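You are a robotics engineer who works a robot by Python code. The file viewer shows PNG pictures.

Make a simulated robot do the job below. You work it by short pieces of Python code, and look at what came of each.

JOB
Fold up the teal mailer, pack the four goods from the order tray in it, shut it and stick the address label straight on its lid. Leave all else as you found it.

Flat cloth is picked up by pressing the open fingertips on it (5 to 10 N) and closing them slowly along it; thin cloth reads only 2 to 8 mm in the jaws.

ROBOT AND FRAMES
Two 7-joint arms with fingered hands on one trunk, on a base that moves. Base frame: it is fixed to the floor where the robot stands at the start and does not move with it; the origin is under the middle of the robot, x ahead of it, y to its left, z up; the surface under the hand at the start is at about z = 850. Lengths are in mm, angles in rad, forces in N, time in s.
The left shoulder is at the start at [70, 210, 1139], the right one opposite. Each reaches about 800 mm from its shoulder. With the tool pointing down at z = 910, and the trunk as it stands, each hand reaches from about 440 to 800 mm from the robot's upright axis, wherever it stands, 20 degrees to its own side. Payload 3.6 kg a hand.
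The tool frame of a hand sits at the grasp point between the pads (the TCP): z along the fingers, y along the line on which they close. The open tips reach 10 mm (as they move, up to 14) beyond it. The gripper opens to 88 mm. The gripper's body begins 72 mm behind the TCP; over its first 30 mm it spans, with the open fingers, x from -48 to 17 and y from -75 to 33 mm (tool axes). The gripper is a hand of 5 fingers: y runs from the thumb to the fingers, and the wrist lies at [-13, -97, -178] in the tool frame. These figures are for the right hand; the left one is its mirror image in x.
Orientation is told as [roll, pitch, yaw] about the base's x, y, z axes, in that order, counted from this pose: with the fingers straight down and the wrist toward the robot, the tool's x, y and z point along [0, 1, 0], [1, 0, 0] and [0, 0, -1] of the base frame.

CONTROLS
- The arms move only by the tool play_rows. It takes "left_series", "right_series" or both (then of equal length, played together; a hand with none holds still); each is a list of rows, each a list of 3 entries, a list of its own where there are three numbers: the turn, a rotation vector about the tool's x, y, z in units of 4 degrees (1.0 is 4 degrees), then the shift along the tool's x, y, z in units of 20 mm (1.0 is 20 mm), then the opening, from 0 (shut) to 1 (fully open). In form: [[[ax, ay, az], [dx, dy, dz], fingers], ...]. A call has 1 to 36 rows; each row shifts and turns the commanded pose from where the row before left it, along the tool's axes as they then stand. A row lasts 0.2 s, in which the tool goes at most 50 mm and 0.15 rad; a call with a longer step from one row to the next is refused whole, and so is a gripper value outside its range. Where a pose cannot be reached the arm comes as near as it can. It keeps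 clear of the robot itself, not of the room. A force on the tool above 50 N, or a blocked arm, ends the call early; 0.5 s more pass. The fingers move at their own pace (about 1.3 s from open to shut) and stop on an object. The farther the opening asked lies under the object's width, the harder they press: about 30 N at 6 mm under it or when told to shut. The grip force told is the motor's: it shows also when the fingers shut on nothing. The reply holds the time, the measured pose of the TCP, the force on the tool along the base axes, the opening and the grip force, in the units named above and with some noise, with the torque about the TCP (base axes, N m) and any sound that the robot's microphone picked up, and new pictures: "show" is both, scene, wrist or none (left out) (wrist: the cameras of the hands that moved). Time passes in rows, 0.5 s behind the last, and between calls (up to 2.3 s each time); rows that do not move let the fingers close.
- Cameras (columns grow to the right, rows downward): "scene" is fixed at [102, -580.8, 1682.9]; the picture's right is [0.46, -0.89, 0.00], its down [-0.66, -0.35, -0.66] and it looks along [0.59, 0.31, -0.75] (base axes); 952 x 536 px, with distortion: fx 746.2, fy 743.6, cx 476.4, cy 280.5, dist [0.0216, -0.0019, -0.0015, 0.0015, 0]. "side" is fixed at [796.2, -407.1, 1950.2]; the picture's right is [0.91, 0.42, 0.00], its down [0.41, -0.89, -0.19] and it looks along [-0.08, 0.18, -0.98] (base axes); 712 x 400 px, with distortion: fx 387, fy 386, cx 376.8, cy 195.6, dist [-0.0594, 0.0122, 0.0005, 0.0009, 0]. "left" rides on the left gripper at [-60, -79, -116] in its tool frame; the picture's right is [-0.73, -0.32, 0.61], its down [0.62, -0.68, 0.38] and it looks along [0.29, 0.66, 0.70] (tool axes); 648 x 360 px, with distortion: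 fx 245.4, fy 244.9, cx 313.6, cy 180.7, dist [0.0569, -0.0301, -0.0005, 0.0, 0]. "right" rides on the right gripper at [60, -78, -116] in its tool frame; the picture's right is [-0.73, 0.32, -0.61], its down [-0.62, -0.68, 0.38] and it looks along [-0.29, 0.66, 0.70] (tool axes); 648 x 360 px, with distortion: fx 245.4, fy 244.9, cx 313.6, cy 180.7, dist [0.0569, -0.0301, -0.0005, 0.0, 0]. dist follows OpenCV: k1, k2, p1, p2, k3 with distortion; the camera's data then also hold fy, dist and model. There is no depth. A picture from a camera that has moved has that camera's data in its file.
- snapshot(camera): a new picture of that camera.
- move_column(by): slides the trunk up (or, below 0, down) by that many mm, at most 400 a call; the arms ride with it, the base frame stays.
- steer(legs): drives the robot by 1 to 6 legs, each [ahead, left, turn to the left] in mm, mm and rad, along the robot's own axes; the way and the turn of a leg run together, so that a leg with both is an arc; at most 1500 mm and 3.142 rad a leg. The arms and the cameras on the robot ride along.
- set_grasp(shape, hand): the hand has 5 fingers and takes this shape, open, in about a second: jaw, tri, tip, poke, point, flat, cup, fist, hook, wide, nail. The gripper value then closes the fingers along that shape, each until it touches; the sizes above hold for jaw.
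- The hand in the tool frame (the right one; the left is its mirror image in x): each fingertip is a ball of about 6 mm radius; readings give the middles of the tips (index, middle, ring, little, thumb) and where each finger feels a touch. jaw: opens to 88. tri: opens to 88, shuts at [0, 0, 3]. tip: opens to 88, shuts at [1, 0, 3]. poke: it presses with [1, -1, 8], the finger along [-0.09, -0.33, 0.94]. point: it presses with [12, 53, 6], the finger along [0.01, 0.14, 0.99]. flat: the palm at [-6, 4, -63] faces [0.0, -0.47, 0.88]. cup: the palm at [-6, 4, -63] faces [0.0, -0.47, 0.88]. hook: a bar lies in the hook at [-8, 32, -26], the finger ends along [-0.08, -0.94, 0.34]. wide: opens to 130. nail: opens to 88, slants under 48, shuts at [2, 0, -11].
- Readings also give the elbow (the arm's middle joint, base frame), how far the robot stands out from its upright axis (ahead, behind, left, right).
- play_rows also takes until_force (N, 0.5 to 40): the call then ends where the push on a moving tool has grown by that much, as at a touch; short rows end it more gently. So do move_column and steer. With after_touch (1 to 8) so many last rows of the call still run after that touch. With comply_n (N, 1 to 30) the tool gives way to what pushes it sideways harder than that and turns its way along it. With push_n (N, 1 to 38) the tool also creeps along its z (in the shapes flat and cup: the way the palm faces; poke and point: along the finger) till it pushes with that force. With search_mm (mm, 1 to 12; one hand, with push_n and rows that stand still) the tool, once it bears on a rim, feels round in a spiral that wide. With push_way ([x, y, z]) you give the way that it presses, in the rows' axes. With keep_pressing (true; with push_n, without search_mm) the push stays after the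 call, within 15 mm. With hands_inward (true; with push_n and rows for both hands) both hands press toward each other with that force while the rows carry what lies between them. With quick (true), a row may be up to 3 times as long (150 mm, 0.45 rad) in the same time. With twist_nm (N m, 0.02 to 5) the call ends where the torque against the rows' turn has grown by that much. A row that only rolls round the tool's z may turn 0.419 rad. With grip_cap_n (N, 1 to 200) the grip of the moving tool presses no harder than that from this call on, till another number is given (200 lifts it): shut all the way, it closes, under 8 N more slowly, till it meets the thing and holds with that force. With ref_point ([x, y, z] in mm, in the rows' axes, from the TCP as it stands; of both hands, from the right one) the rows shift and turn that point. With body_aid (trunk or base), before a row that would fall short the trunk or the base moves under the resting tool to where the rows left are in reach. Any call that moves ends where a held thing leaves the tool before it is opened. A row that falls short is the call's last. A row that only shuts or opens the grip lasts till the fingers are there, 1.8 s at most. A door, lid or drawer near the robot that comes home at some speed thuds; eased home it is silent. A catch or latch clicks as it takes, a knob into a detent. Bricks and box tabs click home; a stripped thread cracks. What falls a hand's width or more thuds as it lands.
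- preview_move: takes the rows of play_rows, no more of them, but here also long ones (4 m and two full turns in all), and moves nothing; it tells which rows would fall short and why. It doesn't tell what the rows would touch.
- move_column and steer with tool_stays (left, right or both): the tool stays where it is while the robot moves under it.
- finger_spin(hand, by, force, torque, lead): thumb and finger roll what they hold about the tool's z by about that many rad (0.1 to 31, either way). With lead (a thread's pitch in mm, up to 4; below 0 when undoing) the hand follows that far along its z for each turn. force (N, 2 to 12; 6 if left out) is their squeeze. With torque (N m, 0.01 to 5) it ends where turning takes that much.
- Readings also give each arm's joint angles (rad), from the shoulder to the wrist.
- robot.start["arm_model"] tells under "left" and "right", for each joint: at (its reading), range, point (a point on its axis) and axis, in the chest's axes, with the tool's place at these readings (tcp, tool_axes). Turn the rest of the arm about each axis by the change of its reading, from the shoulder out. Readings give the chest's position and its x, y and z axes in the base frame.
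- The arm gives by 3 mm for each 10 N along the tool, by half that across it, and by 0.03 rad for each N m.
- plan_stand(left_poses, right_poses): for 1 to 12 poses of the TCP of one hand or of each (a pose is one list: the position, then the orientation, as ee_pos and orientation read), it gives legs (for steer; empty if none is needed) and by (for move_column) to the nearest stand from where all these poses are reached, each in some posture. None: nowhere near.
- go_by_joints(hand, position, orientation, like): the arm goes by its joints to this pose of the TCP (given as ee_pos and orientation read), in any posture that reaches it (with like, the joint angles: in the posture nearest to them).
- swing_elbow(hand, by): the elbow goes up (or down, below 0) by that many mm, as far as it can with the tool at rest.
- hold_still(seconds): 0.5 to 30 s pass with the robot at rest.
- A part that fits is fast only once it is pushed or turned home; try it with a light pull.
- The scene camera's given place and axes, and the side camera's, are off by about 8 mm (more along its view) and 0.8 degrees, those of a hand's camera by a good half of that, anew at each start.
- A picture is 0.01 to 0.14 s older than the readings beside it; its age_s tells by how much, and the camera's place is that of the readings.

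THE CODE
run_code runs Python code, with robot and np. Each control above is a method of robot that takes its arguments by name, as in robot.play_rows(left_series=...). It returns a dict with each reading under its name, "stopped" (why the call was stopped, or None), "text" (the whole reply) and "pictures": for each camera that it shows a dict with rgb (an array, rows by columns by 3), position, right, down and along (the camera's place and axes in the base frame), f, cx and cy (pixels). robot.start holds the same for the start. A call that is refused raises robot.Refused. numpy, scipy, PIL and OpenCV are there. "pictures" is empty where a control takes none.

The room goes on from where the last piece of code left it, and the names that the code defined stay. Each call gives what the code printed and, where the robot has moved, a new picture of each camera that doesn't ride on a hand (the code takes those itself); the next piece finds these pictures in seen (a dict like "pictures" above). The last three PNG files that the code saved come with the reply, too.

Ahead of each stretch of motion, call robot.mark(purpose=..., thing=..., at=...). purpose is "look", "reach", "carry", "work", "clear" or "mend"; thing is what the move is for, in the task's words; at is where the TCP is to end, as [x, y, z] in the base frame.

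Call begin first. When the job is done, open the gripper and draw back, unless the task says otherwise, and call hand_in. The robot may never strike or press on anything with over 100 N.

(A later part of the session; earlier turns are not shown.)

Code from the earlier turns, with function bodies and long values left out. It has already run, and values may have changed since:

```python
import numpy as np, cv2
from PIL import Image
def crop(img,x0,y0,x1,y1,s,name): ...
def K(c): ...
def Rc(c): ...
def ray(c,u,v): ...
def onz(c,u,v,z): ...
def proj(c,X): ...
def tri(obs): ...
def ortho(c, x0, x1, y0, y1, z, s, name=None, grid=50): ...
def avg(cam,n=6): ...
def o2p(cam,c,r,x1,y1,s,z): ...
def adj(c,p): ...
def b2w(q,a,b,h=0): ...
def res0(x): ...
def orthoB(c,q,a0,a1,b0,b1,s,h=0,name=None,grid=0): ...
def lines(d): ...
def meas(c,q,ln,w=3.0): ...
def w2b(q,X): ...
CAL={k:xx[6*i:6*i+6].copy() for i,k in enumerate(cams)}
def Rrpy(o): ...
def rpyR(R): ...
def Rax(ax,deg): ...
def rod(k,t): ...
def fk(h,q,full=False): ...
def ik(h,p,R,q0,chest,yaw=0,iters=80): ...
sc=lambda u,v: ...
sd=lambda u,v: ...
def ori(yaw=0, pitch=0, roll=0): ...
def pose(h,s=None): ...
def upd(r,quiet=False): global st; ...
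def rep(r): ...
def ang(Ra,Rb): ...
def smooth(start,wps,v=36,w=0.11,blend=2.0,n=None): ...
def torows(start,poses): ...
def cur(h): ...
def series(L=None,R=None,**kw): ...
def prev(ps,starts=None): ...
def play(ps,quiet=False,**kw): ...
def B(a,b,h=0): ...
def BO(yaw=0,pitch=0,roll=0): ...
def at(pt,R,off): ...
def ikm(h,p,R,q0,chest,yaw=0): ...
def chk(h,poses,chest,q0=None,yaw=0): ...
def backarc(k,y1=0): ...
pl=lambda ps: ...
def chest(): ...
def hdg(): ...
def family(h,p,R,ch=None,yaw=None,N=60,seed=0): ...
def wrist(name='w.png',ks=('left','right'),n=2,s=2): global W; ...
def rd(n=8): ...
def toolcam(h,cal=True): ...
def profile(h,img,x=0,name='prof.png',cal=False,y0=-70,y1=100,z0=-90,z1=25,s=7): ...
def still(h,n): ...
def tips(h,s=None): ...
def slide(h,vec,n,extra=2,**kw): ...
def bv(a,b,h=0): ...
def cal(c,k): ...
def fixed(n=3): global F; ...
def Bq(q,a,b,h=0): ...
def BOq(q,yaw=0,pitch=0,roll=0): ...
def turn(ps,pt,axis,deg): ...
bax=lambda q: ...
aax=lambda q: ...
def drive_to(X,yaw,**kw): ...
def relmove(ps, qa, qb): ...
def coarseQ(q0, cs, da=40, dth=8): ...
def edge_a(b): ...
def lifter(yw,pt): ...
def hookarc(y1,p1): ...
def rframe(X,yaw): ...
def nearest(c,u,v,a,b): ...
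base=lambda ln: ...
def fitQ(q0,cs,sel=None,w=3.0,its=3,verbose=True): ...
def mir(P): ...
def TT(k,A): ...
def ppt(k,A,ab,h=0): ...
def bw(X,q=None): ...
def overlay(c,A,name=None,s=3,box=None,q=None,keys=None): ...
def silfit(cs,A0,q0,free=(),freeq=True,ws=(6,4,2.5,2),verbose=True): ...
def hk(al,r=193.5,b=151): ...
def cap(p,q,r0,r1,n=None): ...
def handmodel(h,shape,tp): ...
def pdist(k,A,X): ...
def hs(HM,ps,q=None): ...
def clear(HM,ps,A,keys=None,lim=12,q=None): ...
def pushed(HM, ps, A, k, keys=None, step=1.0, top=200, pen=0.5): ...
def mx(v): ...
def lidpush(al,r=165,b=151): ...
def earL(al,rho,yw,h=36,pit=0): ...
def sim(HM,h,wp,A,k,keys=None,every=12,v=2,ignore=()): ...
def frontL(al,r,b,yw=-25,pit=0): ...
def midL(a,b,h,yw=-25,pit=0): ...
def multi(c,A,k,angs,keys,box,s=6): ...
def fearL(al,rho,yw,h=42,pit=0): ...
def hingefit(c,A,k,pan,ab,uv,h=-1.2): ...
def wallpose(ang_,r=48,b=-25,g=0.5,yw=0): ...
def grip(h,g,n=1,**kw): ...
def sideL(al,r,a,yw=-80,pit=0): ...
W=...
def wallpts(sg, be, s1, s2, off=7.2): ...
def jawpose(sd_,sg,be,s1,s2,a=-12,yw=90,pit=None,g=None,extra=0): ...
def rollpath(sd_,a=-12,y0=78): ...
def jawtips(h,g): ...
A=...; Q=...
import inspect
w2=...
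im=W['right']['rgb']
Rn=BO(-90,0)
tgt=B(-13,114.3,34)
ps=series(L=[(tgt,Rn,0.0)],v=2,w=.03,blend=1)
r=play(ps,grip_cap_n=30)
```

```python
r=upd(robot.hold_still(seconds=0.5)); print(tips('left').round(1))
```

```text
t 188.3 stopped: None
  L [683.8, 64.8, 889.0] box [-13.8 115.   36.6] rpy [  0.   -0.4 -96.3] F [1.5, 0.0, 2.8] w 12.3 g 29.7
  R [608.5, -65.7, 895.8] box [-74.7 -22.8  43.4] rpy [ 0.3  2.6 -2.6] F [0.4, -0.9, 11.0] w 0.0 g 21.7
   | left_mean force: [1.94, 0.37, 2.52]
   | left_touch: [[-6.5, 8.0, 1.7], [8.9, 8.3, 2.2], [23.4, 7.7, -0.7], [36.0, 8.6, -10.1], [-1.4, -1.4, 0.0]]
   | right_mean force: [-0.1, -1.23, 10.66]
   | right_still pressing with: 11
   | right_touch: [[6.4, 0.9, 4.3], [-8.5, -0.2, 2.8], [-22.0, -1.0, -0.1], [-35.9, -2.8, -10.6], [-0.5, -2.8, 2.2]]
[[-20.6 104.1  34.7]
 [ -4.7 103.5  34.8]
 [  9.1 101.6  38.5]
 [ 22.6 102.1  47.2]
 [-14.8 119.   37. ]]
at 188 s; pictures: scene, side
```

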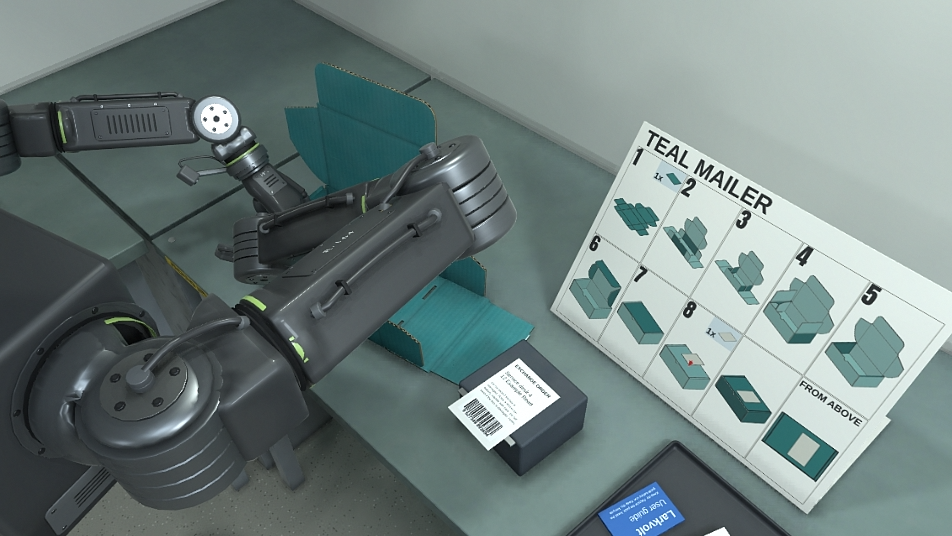

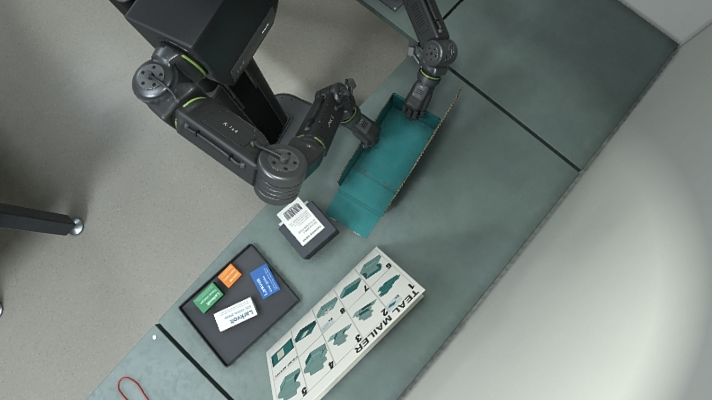

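```python
p,R=pose('left')
wp=[(p+bv(0,0,4) if False else p,R,0.33),(B(-10,117,70),BO(-90,5),0.33),(B(0,128,108),BO(-90,15),0.3)]
ps=series(L=wp,v=24,w=.09,blend=1.5); print(len(ps['left']))
robot.mark(purpose='clear',thing='left side wall of the teal mailer',at=wp[-1][0].round(0).tolist())
r=play(ps)
fixed()
crop(F['side']['rgb'],375,80,455,150,12,'b.png')
W['right']=avg('right',4); crop(W['right']['rgb'],100,0,340,120,6,'a.png')
A,q=silfit([F['scene'],F['side']],A,Q,free=('back','lid'))
```

```text
7
t 190.6 stopped: None
  L [698.4, 76.9, 956.8] box [ -0.5 128.6 104.4] rpy [  0.2 -14.9 -96.1] F [-0.3, -0.1, 0.1] w 27.5 g 0.0
  R [608.8, -65.7, 895.8] box [-74.4 -22.7  43.4] rpy [ 0.3  2.6 -2.6] F [-1.4, -1.4, 11.3] w 0.0 g 23.0
   | right_still pressing with: 11
   | right_touch: [[6.4, 1.0, 3.8], [-10.0, -0.1, 2.4], [-22.2, -1.6, 0.3], [-36.3, -2.7, -10.7], [-0.8, -3.0, 2.1]]
   | left joints allow a turn about the tool's z of: [0.698, -0.873]
   | heard: click, click
[161, 524] pts, mad 0.30 [684.3 -51.2] -6.48 {'back': 86.9, 'lid': -1.1}
at 191 s; pictures: scene, side, b.png, a.png
```

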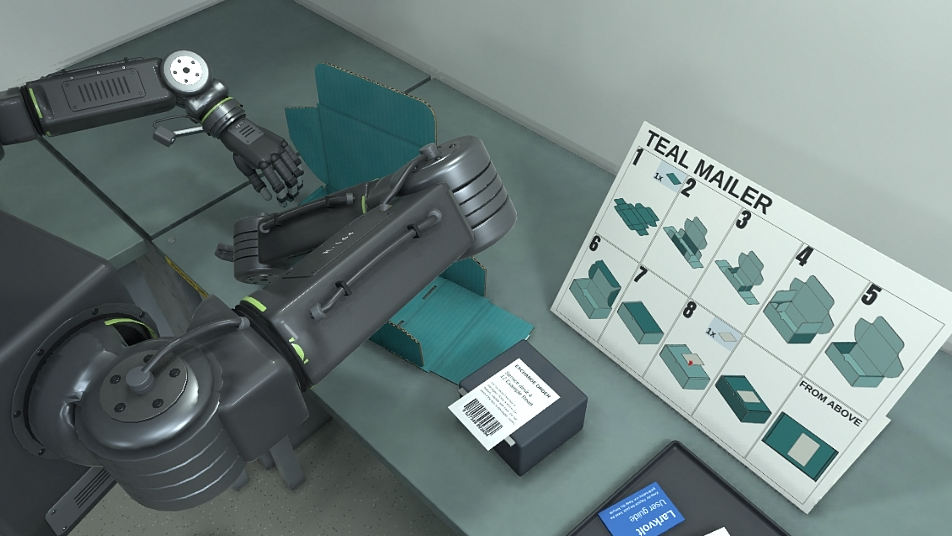

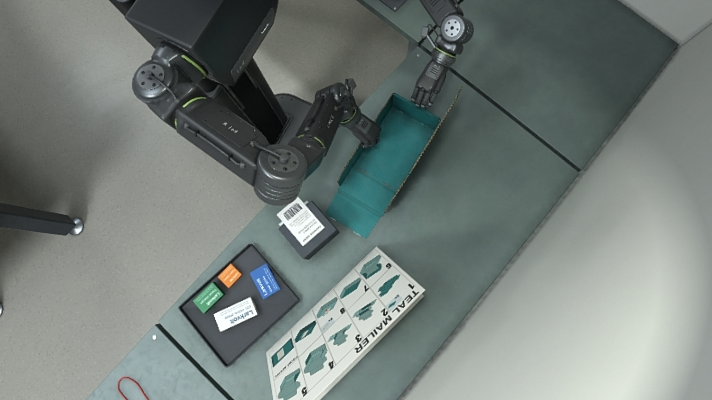

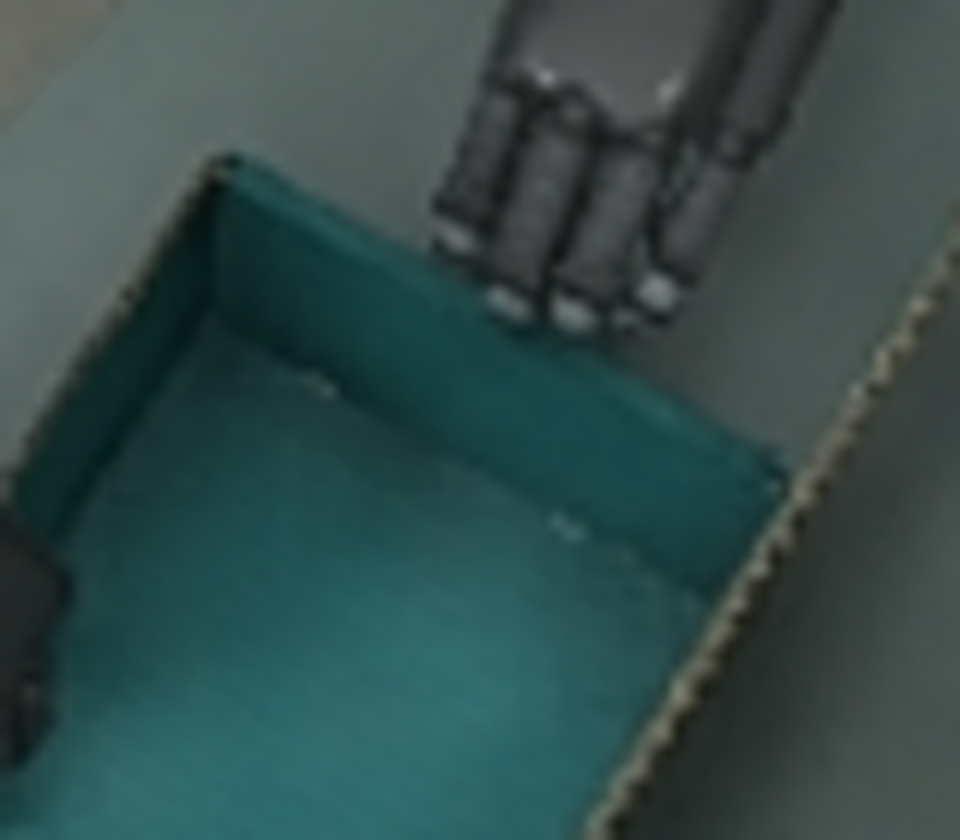

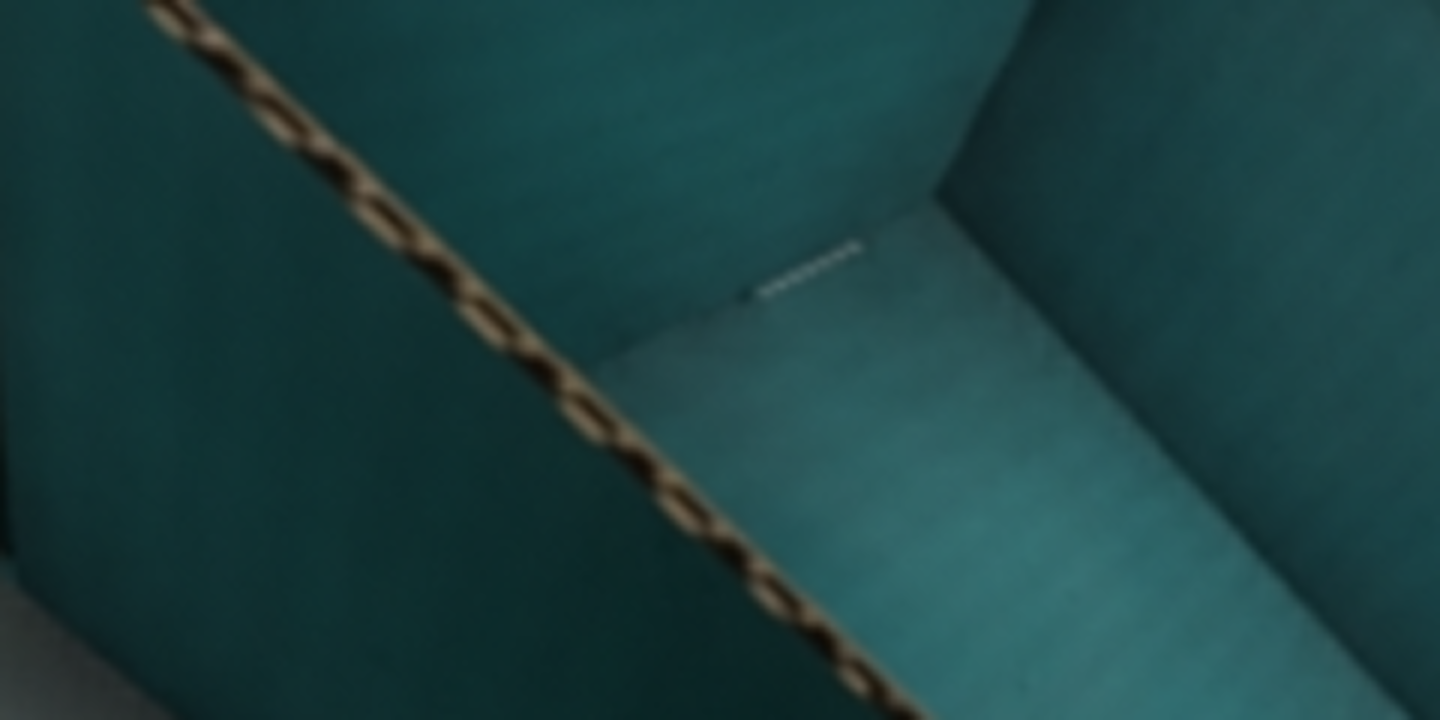

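```python
Q=q; A.update(flL=0)
HLC=handmodel('left','jaw',jawtips('right',0)); HRC=handmodel('right','jaw',jawtips('right',0))
def beak(sd,a,b,h,yw,pit,g=0.0):
    sgn=1 if sd=='L' else -1
    R=BO(-sgn*yw,pit); return (at(B(a,sgn*b,h),R,[-sgn*5,6,3]),R,g)   # index tip at (a,b,h)
def flapwp(sd,al,rho,h,yw,pit=40,a0=79,off=8):
    t=np.radians(al)
    return beak(sd,a0-rho*np.sin(t)+off*np.cos(t),106.5+rho*np.cos(t)+off*np.sin(t),h,yw,pit)
wa=[beak('L',45,188,122,90,30),beak('L',92,190,122,90,40),beak('L',104,160,120,90,40),beak('L',100,146,120,90,40)]
wb=[flapwp('L',al,rho,h,yw) for al,rho,h,yw in((0,40,120,90),(25,42,120,88),(50,44,121,82),(75,46,122,72),(100,46,124,60),(120,46,125,52),(134,46,126,45))]
for lid in (-1,10):
    Ax={**A,'lid':lid,'flL':0}
    print('lid',lid)
    for w in wa+wb:
        Ax=pushed(HLC,w,Ax,'flL')
        X,r=hs(HLC,w)
        print(w2b(Q,w[0]).round(0),Ax['flL'],clear(HLC,w,Ax,lim=15))
print(chk('left',wa+wb,chest(),yaw=hdg()))
```

```text
lid -1
[ 50. 195. 122.] 0 {}
[ 97. 197. 120.] 0 {'flL': ('middle', 8.7)}
[109. 167. 118.] 17.0 {'flL': ('little', -0.3)}
[105. 153. 118.] 27.0 {'flL': ('little', 0.3)}
[ 92. 153. 118.] 39.0 {'flL': ('little', 0.4)}
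[ 73. 155. 118.] 47.0 {'flL': ('little', -0.4)}
[ 54. 148. 119.] 61.0 {'flL': ('ring', -0.2)}
[ 39. 134. 120.] 79.0 {'flL': ('middle', 0.2)}
[ 33. 115. 122.] 101.0 {'flL': ('middle', -0.3)}
[ 35.  99. 123.] 119.0 {'flL': ('middle', -0.4)}
[ 39.  88. 124.] 132.0 {'flL': ('middle', -0.1)}
lid 10
[ 50. 195. 122.] 0 {'flL': ('middle', 9.4)}
[ 97. 197. 120.] 0 {}
[109. 167. 118.] 7.0 {'flL': ('little', -0.3)}
[105. 153. 118.] 14.0 {'flL': ('little', -0.3)}
[ 92. 153. 118.] 29.0 {'flL': ('little', 0.3)}
[ 73. 155. 118.] 44.0 {'flL': ('little', -0.3)}
[ 54. 148. 119.] 62.0 {'flL': ('little', -0.1)}
[ 39. 134. 120.] 82.0 {'flL': ('little', 0.4)}
[ 33. 115. 122.] 105.0 {'flL': ('middle', -0.1)}
[ 35.  99. 123.] 129.0 {'flL': ('middle', -0.5)}
[ 39.  88. 124.] 146.0 {'lid': ('ring', 10.0), 'flL': ('middle', -0.5)}
0.00 (61) (56) (46) (36) (12) 0.13 0.39 0.70 0.81 0.72
at 191 s; pictures: none, as the robot has not moved
```

```python
HLC=handmodel('left','jaw',jawtips('left',0)); HRC=handmodel('right','jaw',jawtips('right',0))
def contact(HM,ps,Ax,k):
    X,r=hs(HM,ps); d=pdist(k,Ax,X)[0]-r; i=d.argmin(); return str(HM[1][i]),X[i].round(0),round(float(d[i]),1)
for yw,pit in((60,40),(55,45),(60,55),(50,40)):
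    wa=[beak('L',50,190,120,70,30),beak('L',88,182,118,yw,pit),beak('L',108,150,116,yw,pit)]
    wb=[beak('L',a,b,h,y,pit) for a,b,h,y in((92,143,116,yw),(72,143,117,yw),(52,138,119,yw),(38,122,121,yw),(33,102,123,yw-4),(36,85,124,yw-8),(39,78,125,yw-10))]
    print(yw,pit,chk('left',wa+wb,chest(),yaw=hdg()))
    Ax={**A,'flL':0}
    for w in wa+wb:
        Ax=pushed(HLC,w,Ax,'flL')
        print('  ',w2b(Q,w[0]).round(0),Ax['flL'],contact(HLC,w,Ax,'flL'),clear(HLC,w,Ax,keys=['lid','topL','sideL','back'],lim=15))
```

```text
60 40 0.33 0.41 0.41 0.43 0.45 0.47 0.51 0.64 0.75 0.78
   [ 52. 198. 120.] 0 ('middle', array([ 66., 186., 147.]), 14.8) {}
   [ 89. 190. 116.] 0 ('index', array([ 86., 185., 140.]), 4.7) {}
   [109. 158. 114.] 6.0 ('palm', array([ 92., 182., 174.]), 0.3) {}
   [ 93. 151. 114.] 21.0 ('palm', array([ 76., 175., 174.]), -0.4) {}
   [ 73. 151. 115.] 36.0 ('palm', array([ 58., 171., 176.]), 0.2) {}
   [ 53. 146. 117.] 54.0 ('index', array([ 51., 140., 133.]), -0.3) {}
   [ 39. 130. 119.] 79.0 ('index', array([ 38., 122., 121.]), -0.4) {}
   [ 33. 110. 121.] 103.0 ('middle', array([ 48., 106., 147.]), -0.4) {}
   [ 36.  93. 122.] 127.0 ('middle', array([ 50.,  90., 144.]), -0.4) {}
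   [ 39.  86. 123.] 137.0 ('middle', array([ 53.,  83., 145.]), -0.3) {'lid': ('little', 11.7)}
55 45 0.33 0.50 0.49 0.50 0.51 0.53 0.56 0.69 0.77 0.75
   [ 52. 198. 120.] 0 ('middle', array([ 66., 186., 147.]), 14.8) {}
   [ 88. 190. 116.] 0 ('index', array([ 85., 187., 140.]), 6.1) {}
   [108. 158. 114.] 9.0 ('palm', array([ 89., 181., 172.]), 0.5) {}
   [ 92. 151. 114.] 24.0 ('palm', array([ 73., 174., 172.]), 0.0) {}
   [ 72. 151. 115.] 36.0 ('palm', array([ 53., 174., 173.]), -0.0) {}
   [ 52. 146. 117.] 54.0 ('index', array([ 51., 140., 128.]), -0.1) {}
   [ 38. 130. 119.] 79.0 ('index', array([ 38., 122., 121.]), -0.4) {}
   [ 33. 110. 121.] 103.0 ('index', array([ 33., 102., 123.]), 0.1) {}
   [ 35.  93. 122.] 123.0 ('middle', array([ 49.,  92., 144.]), -0.1) {}
   [ 38.  86. 123.] 133.0 ('middle', array([ 51.,  85., 145.]), -0.1) {}
60 55 0.33 0.25 0.26 0.28 0.30 0.33 0.37 0.49 0.59 0.63
   [ 52. 198. 120.] 0 ('middle', array([ 66., 186., 147.]), 14.8) {}
   [ 89. 190. 115.] 0 ('index', array([ 84., 189., 135.]), 9.7) {}
   [109. 158. 113.] 2.0 ('index', array([ 93., 176., 166.]), -0.2) {}
   [ 93. 151. 113.] 18.0 ('palm', array([ 71., 183., 165.]), 0.1) {}
   [ 73. 151. 114.] 33.0 ('index', array([ 57., 169., 167.]), -0.1) {}
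   [ 53. 146. 116.] 54.0 ('index', array([ 52., 138., 119.]), 0.0) {}
   [ 39. 130. 118.] 79.0 ('index', array([ 38., 122., 121.]), -0.4) {}
   [ 34. 110. 120.] 103.0 ('index', array([ 33., 102., 123.]), 0.2) {}
   [ 36.  93. 121.] 122.0 ('index', array([ 36.,  85., 124.]), 0.3) {}
   [ 39.  86. 122.] 131.0 ('middle', array([ 50.,  86., 136.]), -0.3) {'lid': ('little', 13.6)}
50 40 0.33 0.69 0.68 0.69 0.70 0.72 0.76 0.73 0.68 0.66
   [ 52. 198. 120.] 0 ('middle', array([ 66., 186., 147.]), 14.8) {}
   [ 88. 190. 116.] 0 ('index', array([ 85., 185., 140.]), 4.3) {}
   [108. 158. 114.] 12.0 ('palm', array([ 85., 182., 174.]), 0.2) {}
   [ 92. 151. 114.] 27.0 ('palm', array([ 69., 175., 174.]), -0.3) {}
   [ 72. 151. 115.] 40.0 ('palm', array([ 54., 168., 176.]), -0.4) {}
   [ 52. 146. 117.] 55.0 ('index', array([ 48., 143., 150.]), -0.1) {}
   [ 38. 130. 119.] 79.0 ('index', array([ 38., 122., 121.]), -0.5) {}
   [ 32. 110. 121.] 103.0 ('index', array([ 33., 102., 123.]), 0.1) {}
   [ 34.  93. 122.] 123.0 ('middle', array([ 49.,  92., 144.]), -0.5) {}
   [ 37.  86. 123.] 134.0 ('middle', array([ 52.,  85., 145.]), 0.1) {}
at 191 s; pictures: none, as the robot has not moved
```

```python
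def trace(HM,h,wps,Ax,k,others,start=None,every=8):
    Ax=dict(Ax); worst={}
    for i,p_ in enumerate(smooth(start or cur(h),[w[:3] for w in wps],v=2,w=.01,blend=6)):
        a0=Ax[k]; Ax=pushed(HM,p_,Ax,k)
        for kk,(n,d) in clear(HM,p_,Ax,keys=others).items():
            if d<worst.get(kk,(0,99))[1]: worst[kk]=(n,d,i)
        c=contact(HM,p_,Ax,k)
        if i%every==0 and c[2]<6: print('   ',i,w2b(Q,p_[0]).round(0),Ax[k],c)
    print('  final',Ax[k],worst); return Ax
yw,pit=64,55
wa=[beak('L',42,186,108,75,35),beak('L',88,176,98,yw,pit),beak('L',106,146,96,yw,pit)]
wb=[beak('L',a,b,h,y,pit) for a,b,h,y in((90,142,98,yw),(70,142,106,yw),(52,138,116,yw),(38,122,121,yw-2),(33,102,123,yw-6),(36,85,124,yw-10),(39,77,125,yw-12))]
print(chk('left',wa+wb,chest(),yaw=hdg()))
for lid in(-1,8): trace(HLC,'left',wa+wb,{**A,'lid':lid},'flL',['lid','topL','sideL','back','inL'])
```

```text
0.20 0.13 0.14 0.18 0.23 0.27 0.35 0.47 0.56 0.61
    96 [101. 165.  94.] 2.0 ('index', array([ 88., 180., 140.]), 0.2)
    104 [105. 154.  93.] 4.0 ('index', array([ 90., 173., 146.]), -0.1)
    112 [ 91. 150.  96.] 17.0 ('index', array([ 76., 169., 149.]), -0.2)
    120 [ 76. 149. 101.] 30.0 ('index', array([ 61., 169., 154.]), 0.3)
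    128 [ 62. 147. 108.] 44.0 ('index', array([ 60., 140., 112.]), -0.3)
    136 [ 50. 141. 114.] 62.0 ('index', array([ 48., 134., 118.]), -0.0)
    144 [ 40. 129. 118.] 80.0 ('index', array([ 38., 121., 121.]), -0.3)
    152 [ 35. 114. 119.] 98.0 ('index', array([ 34., 106., 123.]), -0.4)
    160 [ 36.  98. 120.] 116.0 ('index', array([ 35.,  91., 124.]), 0.0)
    168 [ 39.  86. 122.] 132.0 ('middle', array([ 50.,  86., 136.]), -0.2)
  final 133.0 {}
    24 [ 23. 162. 106.] 0 ('little', array([ 58., 170., 166.]), 5.2)
    32 [ 31. 174. 106.] 0 ('little', array([ 67., 179., 142.]), 1.5)
    56 [ 57. 191. 104.] 0 ('middle', array([ 68., 184., 139.]), 5.0)
    64 [ 66. 189. 101.] 0 ('middle', array([ 77., 185., 137.]), 5.1)
    104 [105. 154.  93.] 0 ('palm', array([ 85., 188., 145.]), 3.7)
    112 [ 91. 150.  96.] 10.0 ('palm', array([ 71., 184., 148.]), 0.2)
    120 [ 76. 149. 101.] 20.0 ('index', array([ 61., 169., 154.]), 0.4)
    128 [ 62. 147. 108.] 38.0 ('index', array([ 60., 140., 112.]), -0.1)
    136 [ 50. 141. 114.] 57.0 ('index', array([ 48., 134., 118.]), -0.3)
    144 [ 40. 129. 118.] 78.0 ('index', array([ 38., 121., 121.]), -0.5)
    152 [ 35. 114. 119.] 100.0 ('index', array([ 34., 106., 123.]), 0.0)
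    160 [ 36.  98. 120.] 122.0 ('middle', array([ 47.,  98., 139.]), -0.3)
    168 [ 39.  86. 122.] 144.0 ('middle', array([ 50.,  86., 141.]), -0.1)
  final 145.0 {'lid': ('little', 3.0, 170)}
at 191 s; pictures: none, as the robot has not moved
```

```python
wa=[beak('L',30,190,106,75,35),beak('L',62,192,100,68,50),beak('L',92,180,96,yw,pit),beak('L',106,146,96,yw,pit)]
trace(HLC,'left',wa+wb,A,'flL',['lid','topL','sideL','back','inL'],every=16)
ps=series(L=[w+(30,) for w in wa]+[w+(17,) for w in wb],w=.12,blend=1.5); print(len(ps['left'])); r=prev(ps)
if 'every row' in r['text']:
    robot.mark(purpose='work',thing='left flap of the lid',at=wb[-1][0].round(0).tolist())
    r=play(ps)
    fixed(); A.update(flL=130)
    A,q=silfit([F['scene'],F['side']],A,Q,free=('back','lid'))
    overlay(F['side'],A,'b.png',s=6,q=q); overlay(F['scene'],A,'a.png',s=3,q=q)
    wrist('c.png')
```

```text
112 [102. 152.  94.] 7.0 ('palm', array([ 82., 186., 145.]), 0.3)
    128 [ 72. 149. 103.] 33.0 ('index', array([ 59., 166., 153.]), 0.5)
    144 [ 47. 138. 115.] 67.0 ('index', array([ 45., 131., 119.]), 0.1)
    160 [ 35. 110. 120.] 103.0 ('index', array([ 33., 103., 123.]), 0.2)
    176 [ 39.  85. 122.] 133.0 ('middle', array([ 51.,  85., 136.]), -0.1)
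  final 133.0 {}
18
preview: every row is in reach
left fingertips at the last pose, as now bent (base frame): [[737.0, 14.0, 989.0], [750.0, 22.0, 989.0], [760.0, 30.0, 991.0], [766.0, 43.0, 998.0], [729.0, 37.0, 958.0]]
t 194.7 stopped: None
  L [732.8, 28.4, 975.3] box [ 39.2  84.5 122.9] rpy [ -0.6 -54.8 -58. ] F [-1.2, 3.8, -3.4] w 0.0 g 30.2
  R [609.0, -66.0, 895.1] box [-73.2 -23.2  42.7] rpy [ 0.2  2.4 -2.9] F [2.0, -2.6, 11.0] w 0.0 g 22.0
   | left_touch: [-, [10.0, 15.7, -2.1], -, -, -]
   | right_still pressing with: 11
   | right_touch: [[6.5, 0.2, 4.5], [-9.0, -0.5, 3.8], [-23.5, -4.3, -0.3], -, [0.5, -3.6, 0.0]]
   | left joints allow a turn about the tool's z of: [2.618, -1.222]
[33, 515] pts, mad 0.23 [688.6 -53.1] -10.06 {'back': 85.4, 'lid': -0.2}
at 195 s; pictures: scene, side, b.png, a.png, c.png
```

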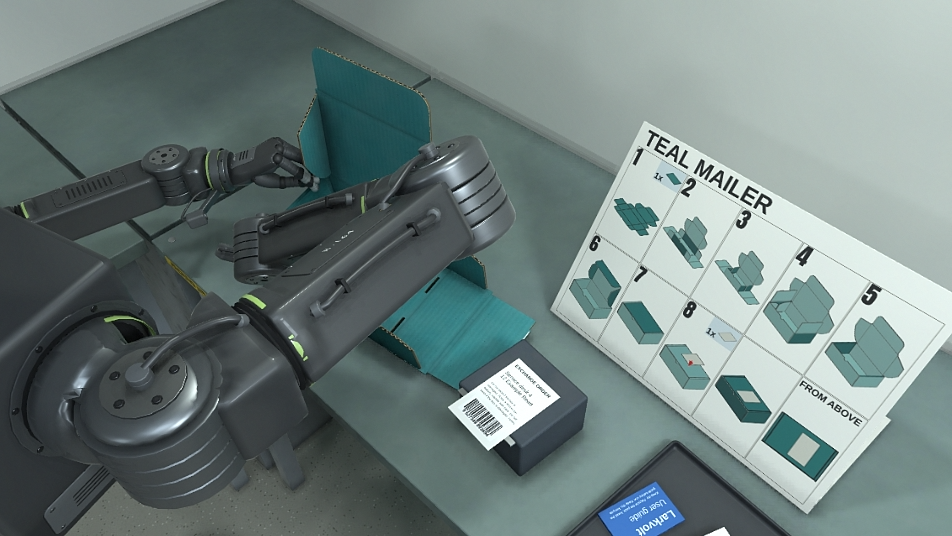

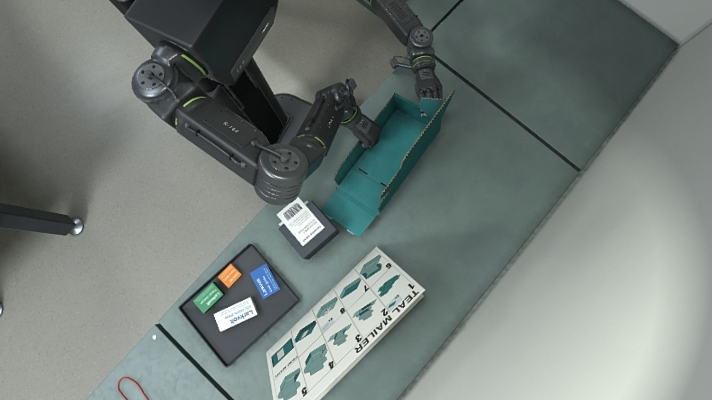

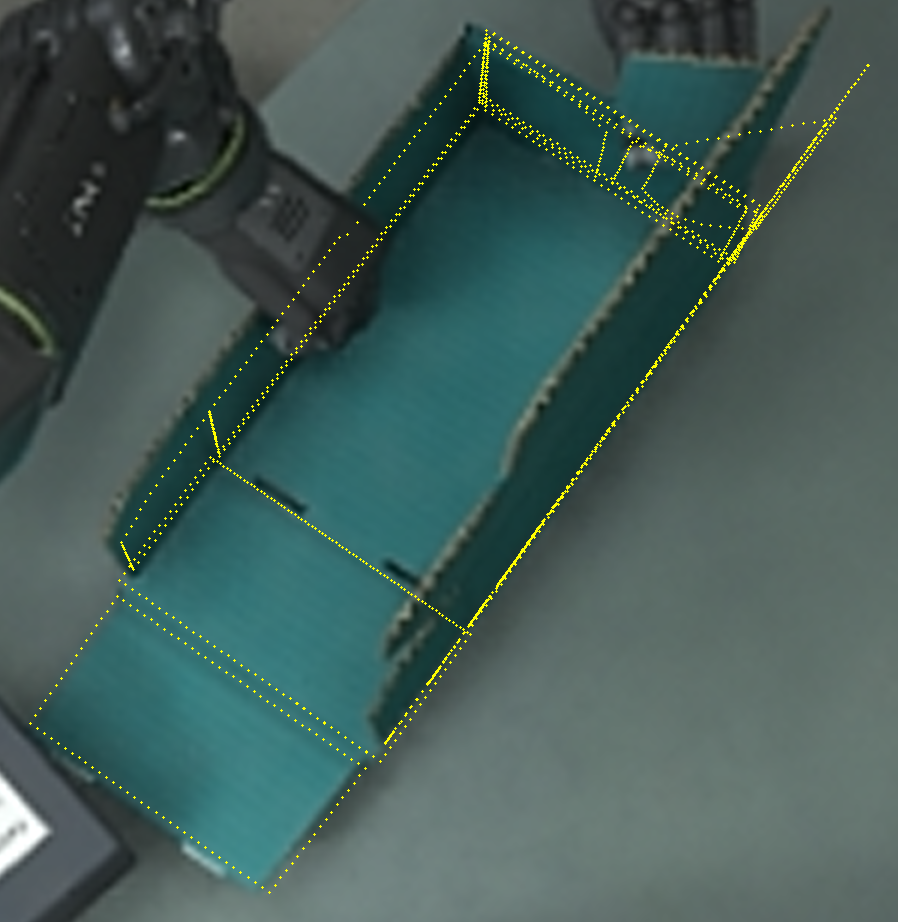

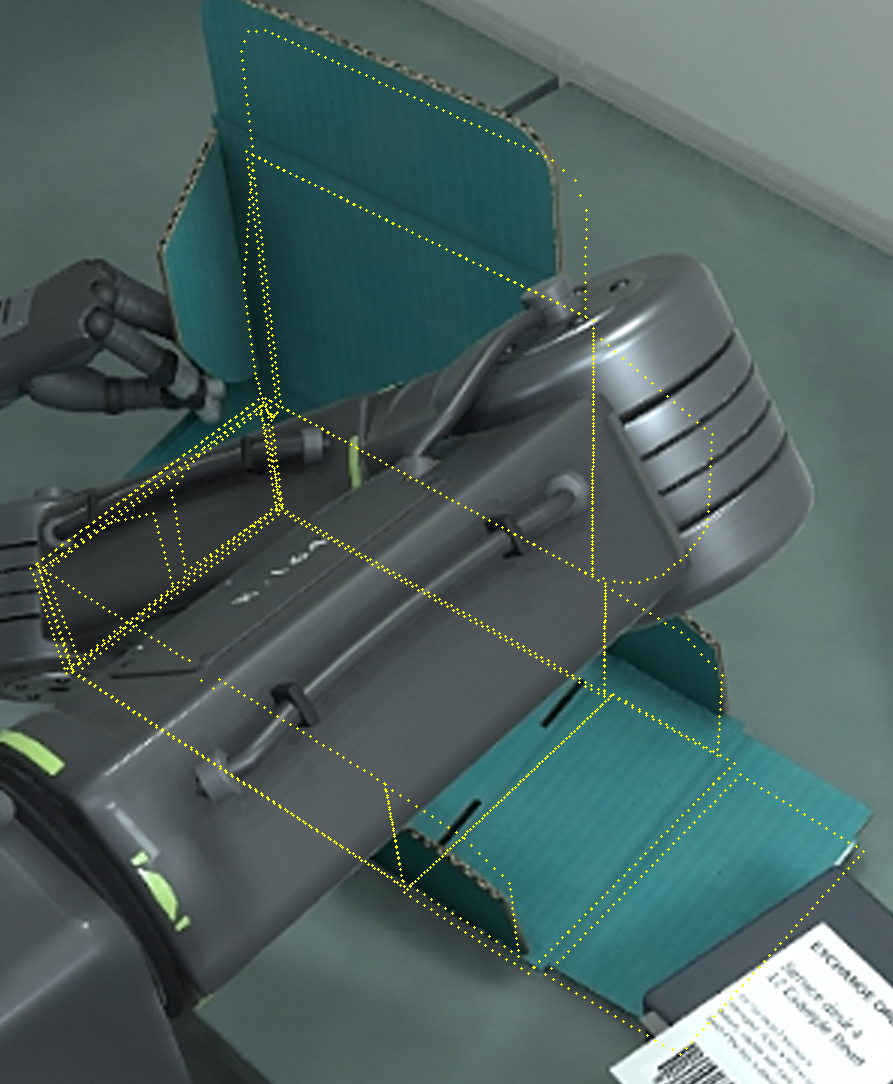

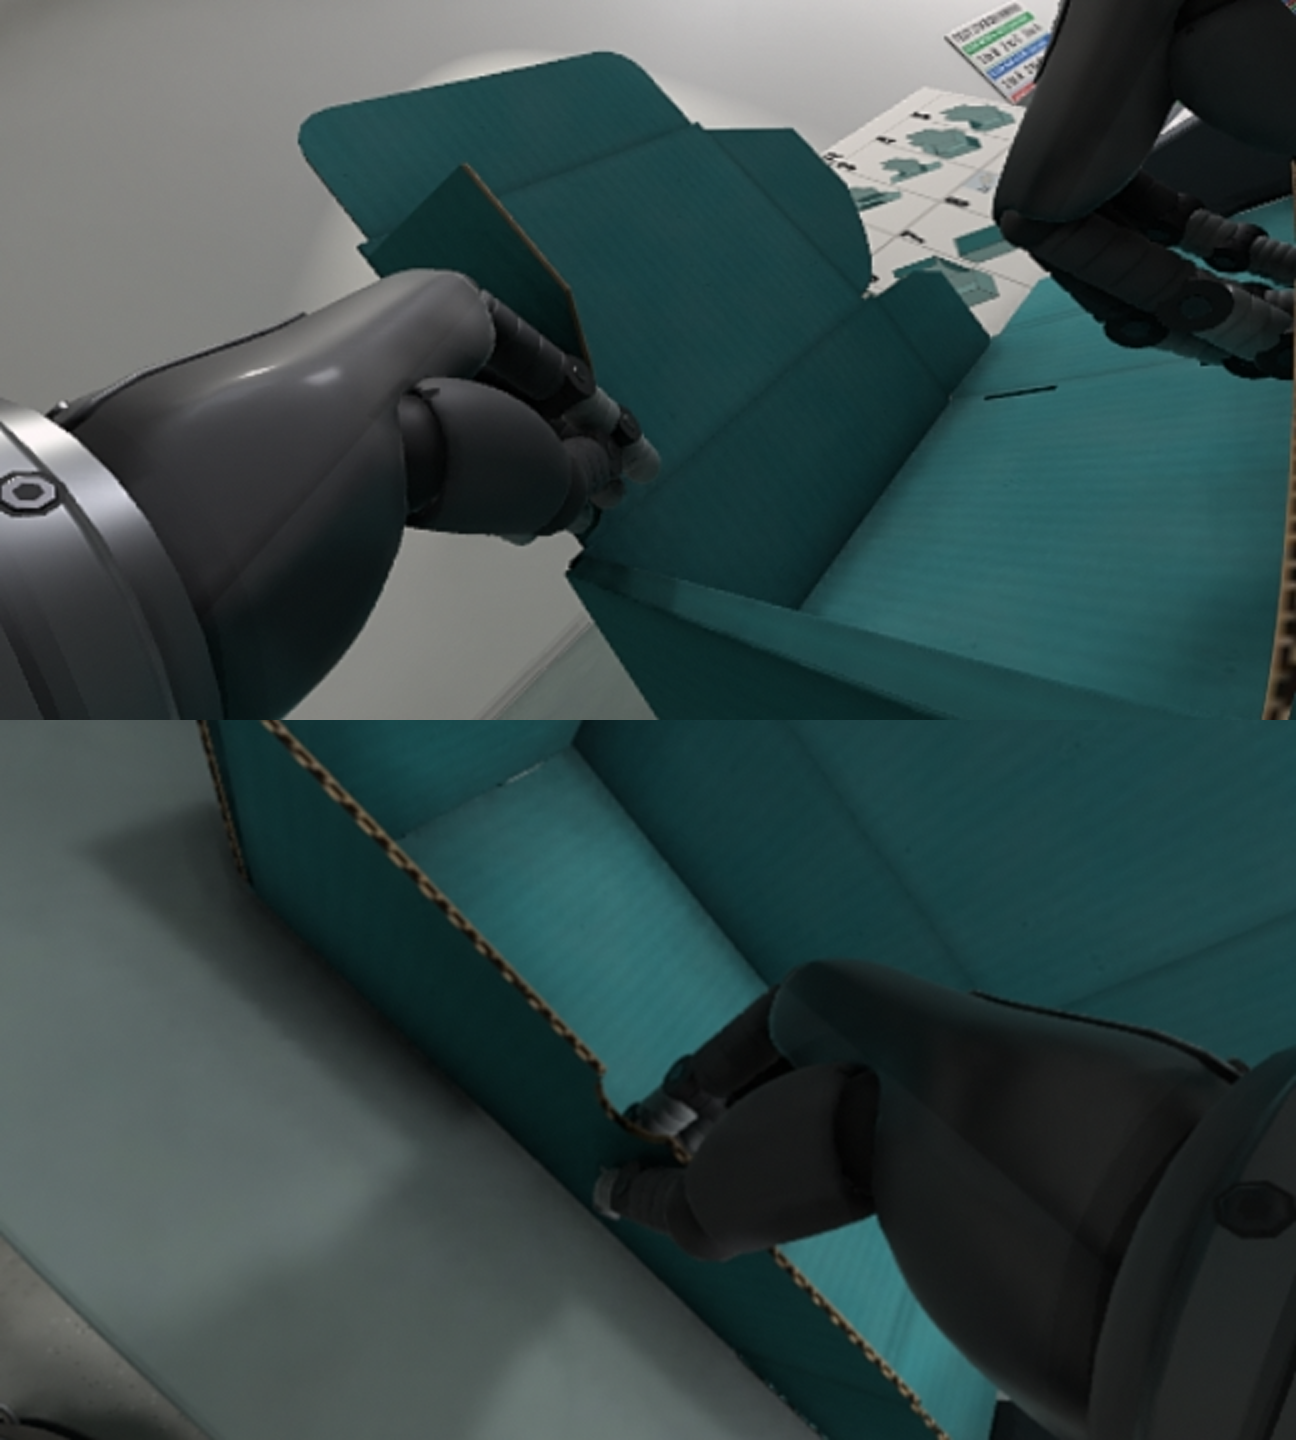

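```python
print(CAL)
crop(F['side']['rgb'],270,170,400,270,9,'a.png')
crop(F['scene']['rgb'],400,270,620,500,5,'b.png')
```

```text
{'scene': array([-2.408, -6.603, -8.348, -0.009,  0.01 , -0.011]), 'side': array([ 0.06 , -4.265, -7.107,  0.   ,  0.003,  0.002]), 'left': array([ 1.959, -2.734,  0.309,  0.005, -0.014, -0.002]), 'right': array([-3.461,  1.105,  1.576, -0.004,  0.   ,  0.003])}
at 195 s; pictures: a.png, b.png
```

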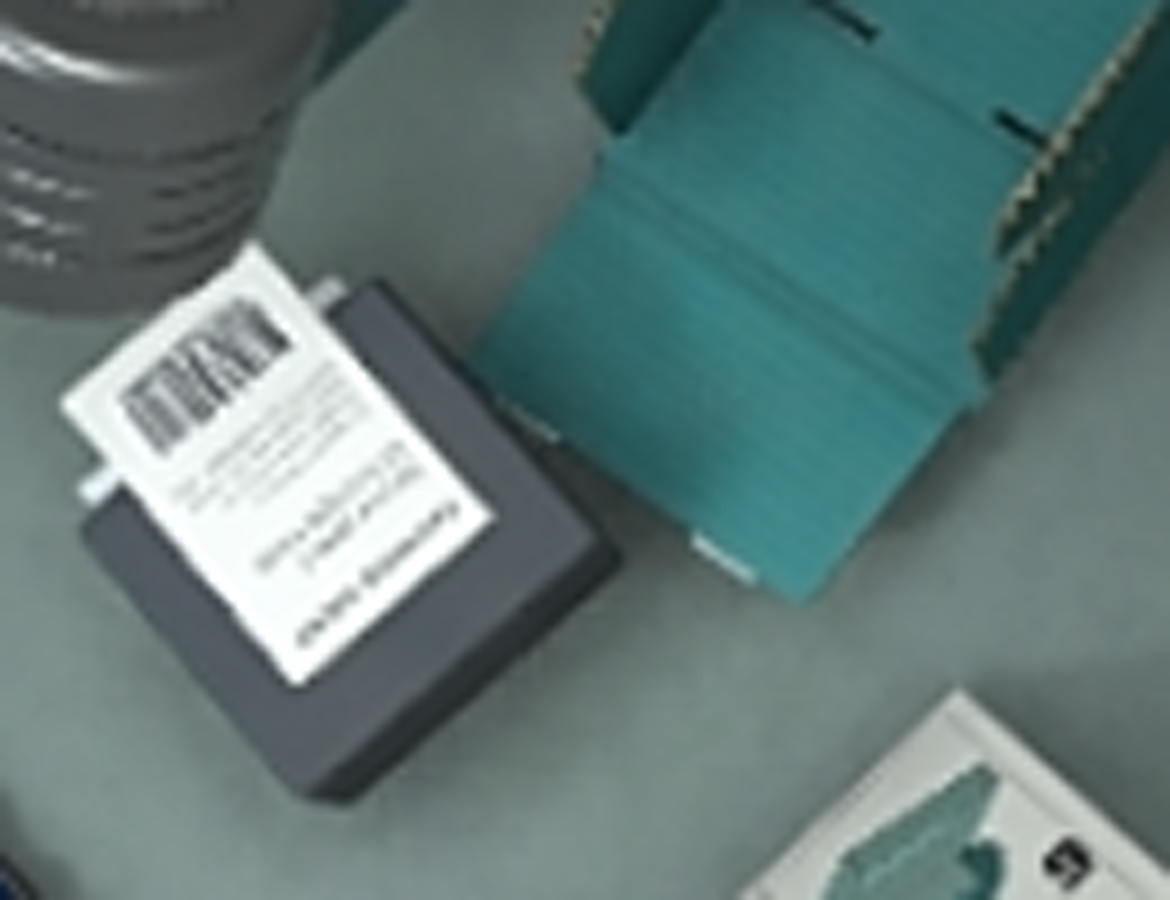

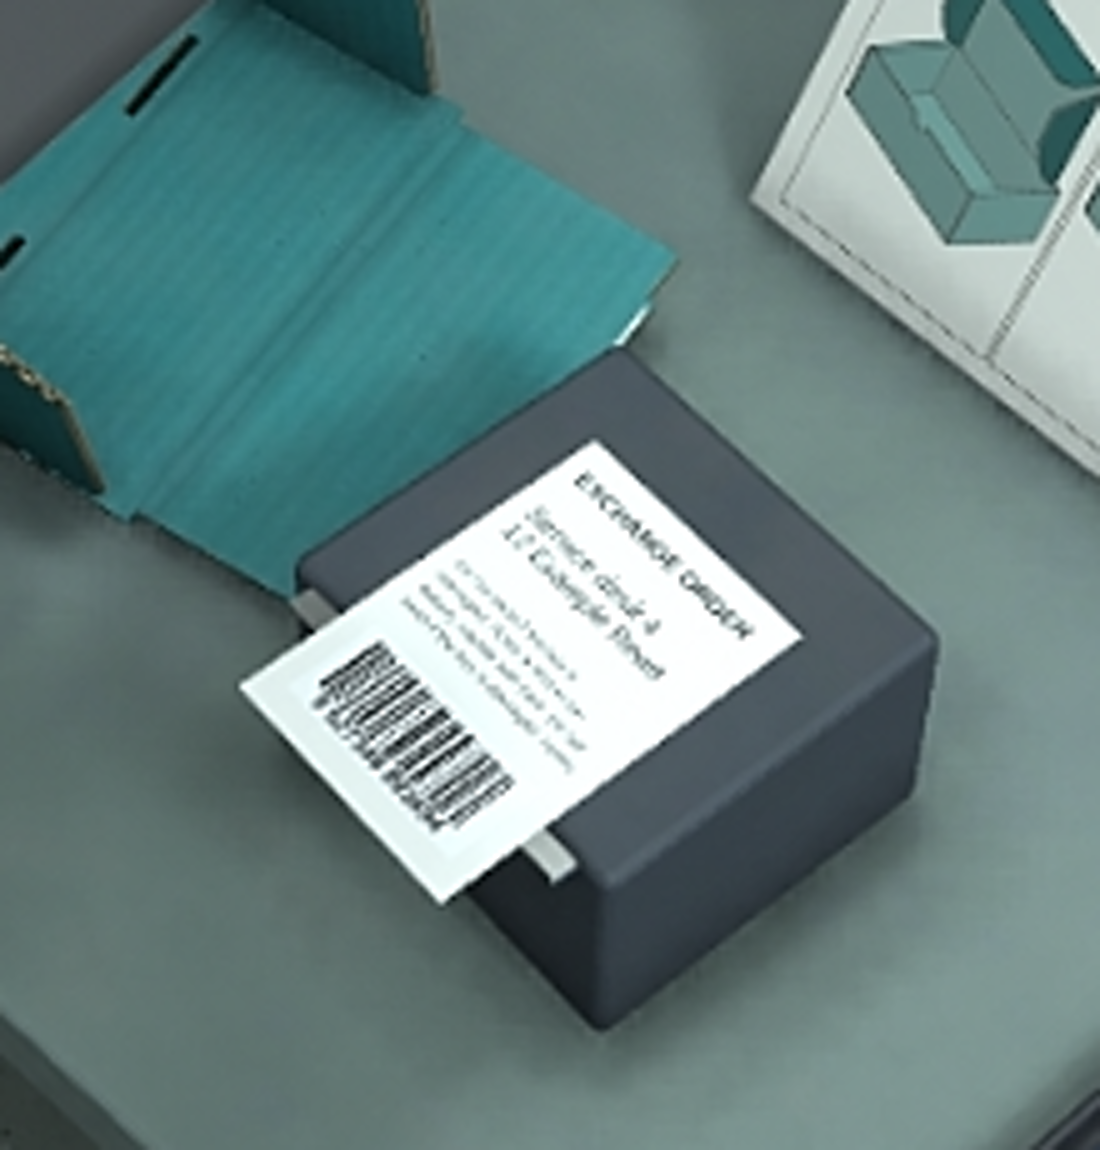

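```python
TT0=TT
src=inspect.getsource(TT).replace('TT(','TTb(')
exec(src)
def TT(k,A):
    R,t=TTb(k,A); tf=A.get('tf',0); rl=A.get('rl',0)
    if tf:
        Rr=Rax('y',-tf); c=np.array([-77.2,0,-2.4]); R=Rr@R; t=c+Rr@(t-c)
    if rl:
        Rr=Rax('x',rl); c=np.array([0,-119*np.sign(rl),-2.4]); R=Rr@R; t=c+Rr@(t-c)
    return R,t
A1={**A,'tf':10,'rl':0.01,'flL':62,'back':87,'lid':0}
print(ppt('base',A1,[(76,0)]))
q1=Q+np.array([6,0,np.radians(-3),0])
A1,q1=silfit([F['scene'],F['side']],A1,q1,free=('tf','back','lid','flL'),ws=(8,6,4,2.5,2))
overlay(F['side'],A1,'b.png',s=6,q=q1); overlay(F['scene'],A1,'a.png',s=3,q=q1)
Image.fromarray(np.vstack([overlay(cal(W[k],k),A1,s=2,q=q1,box=(0,0,648,360)) for k in('left','right')])).save('c.png')
```

```text
[[73.256 -0.005 26.587]]
[89, 315] pts, mad 0.44 [694.7 -56.6] -10.56 {'tf': 11.9, 'back': 84.8, 'lid': -0.7, 'flL': 61.9}
at 195 s; pictures: b.png, a.png, c.png
```

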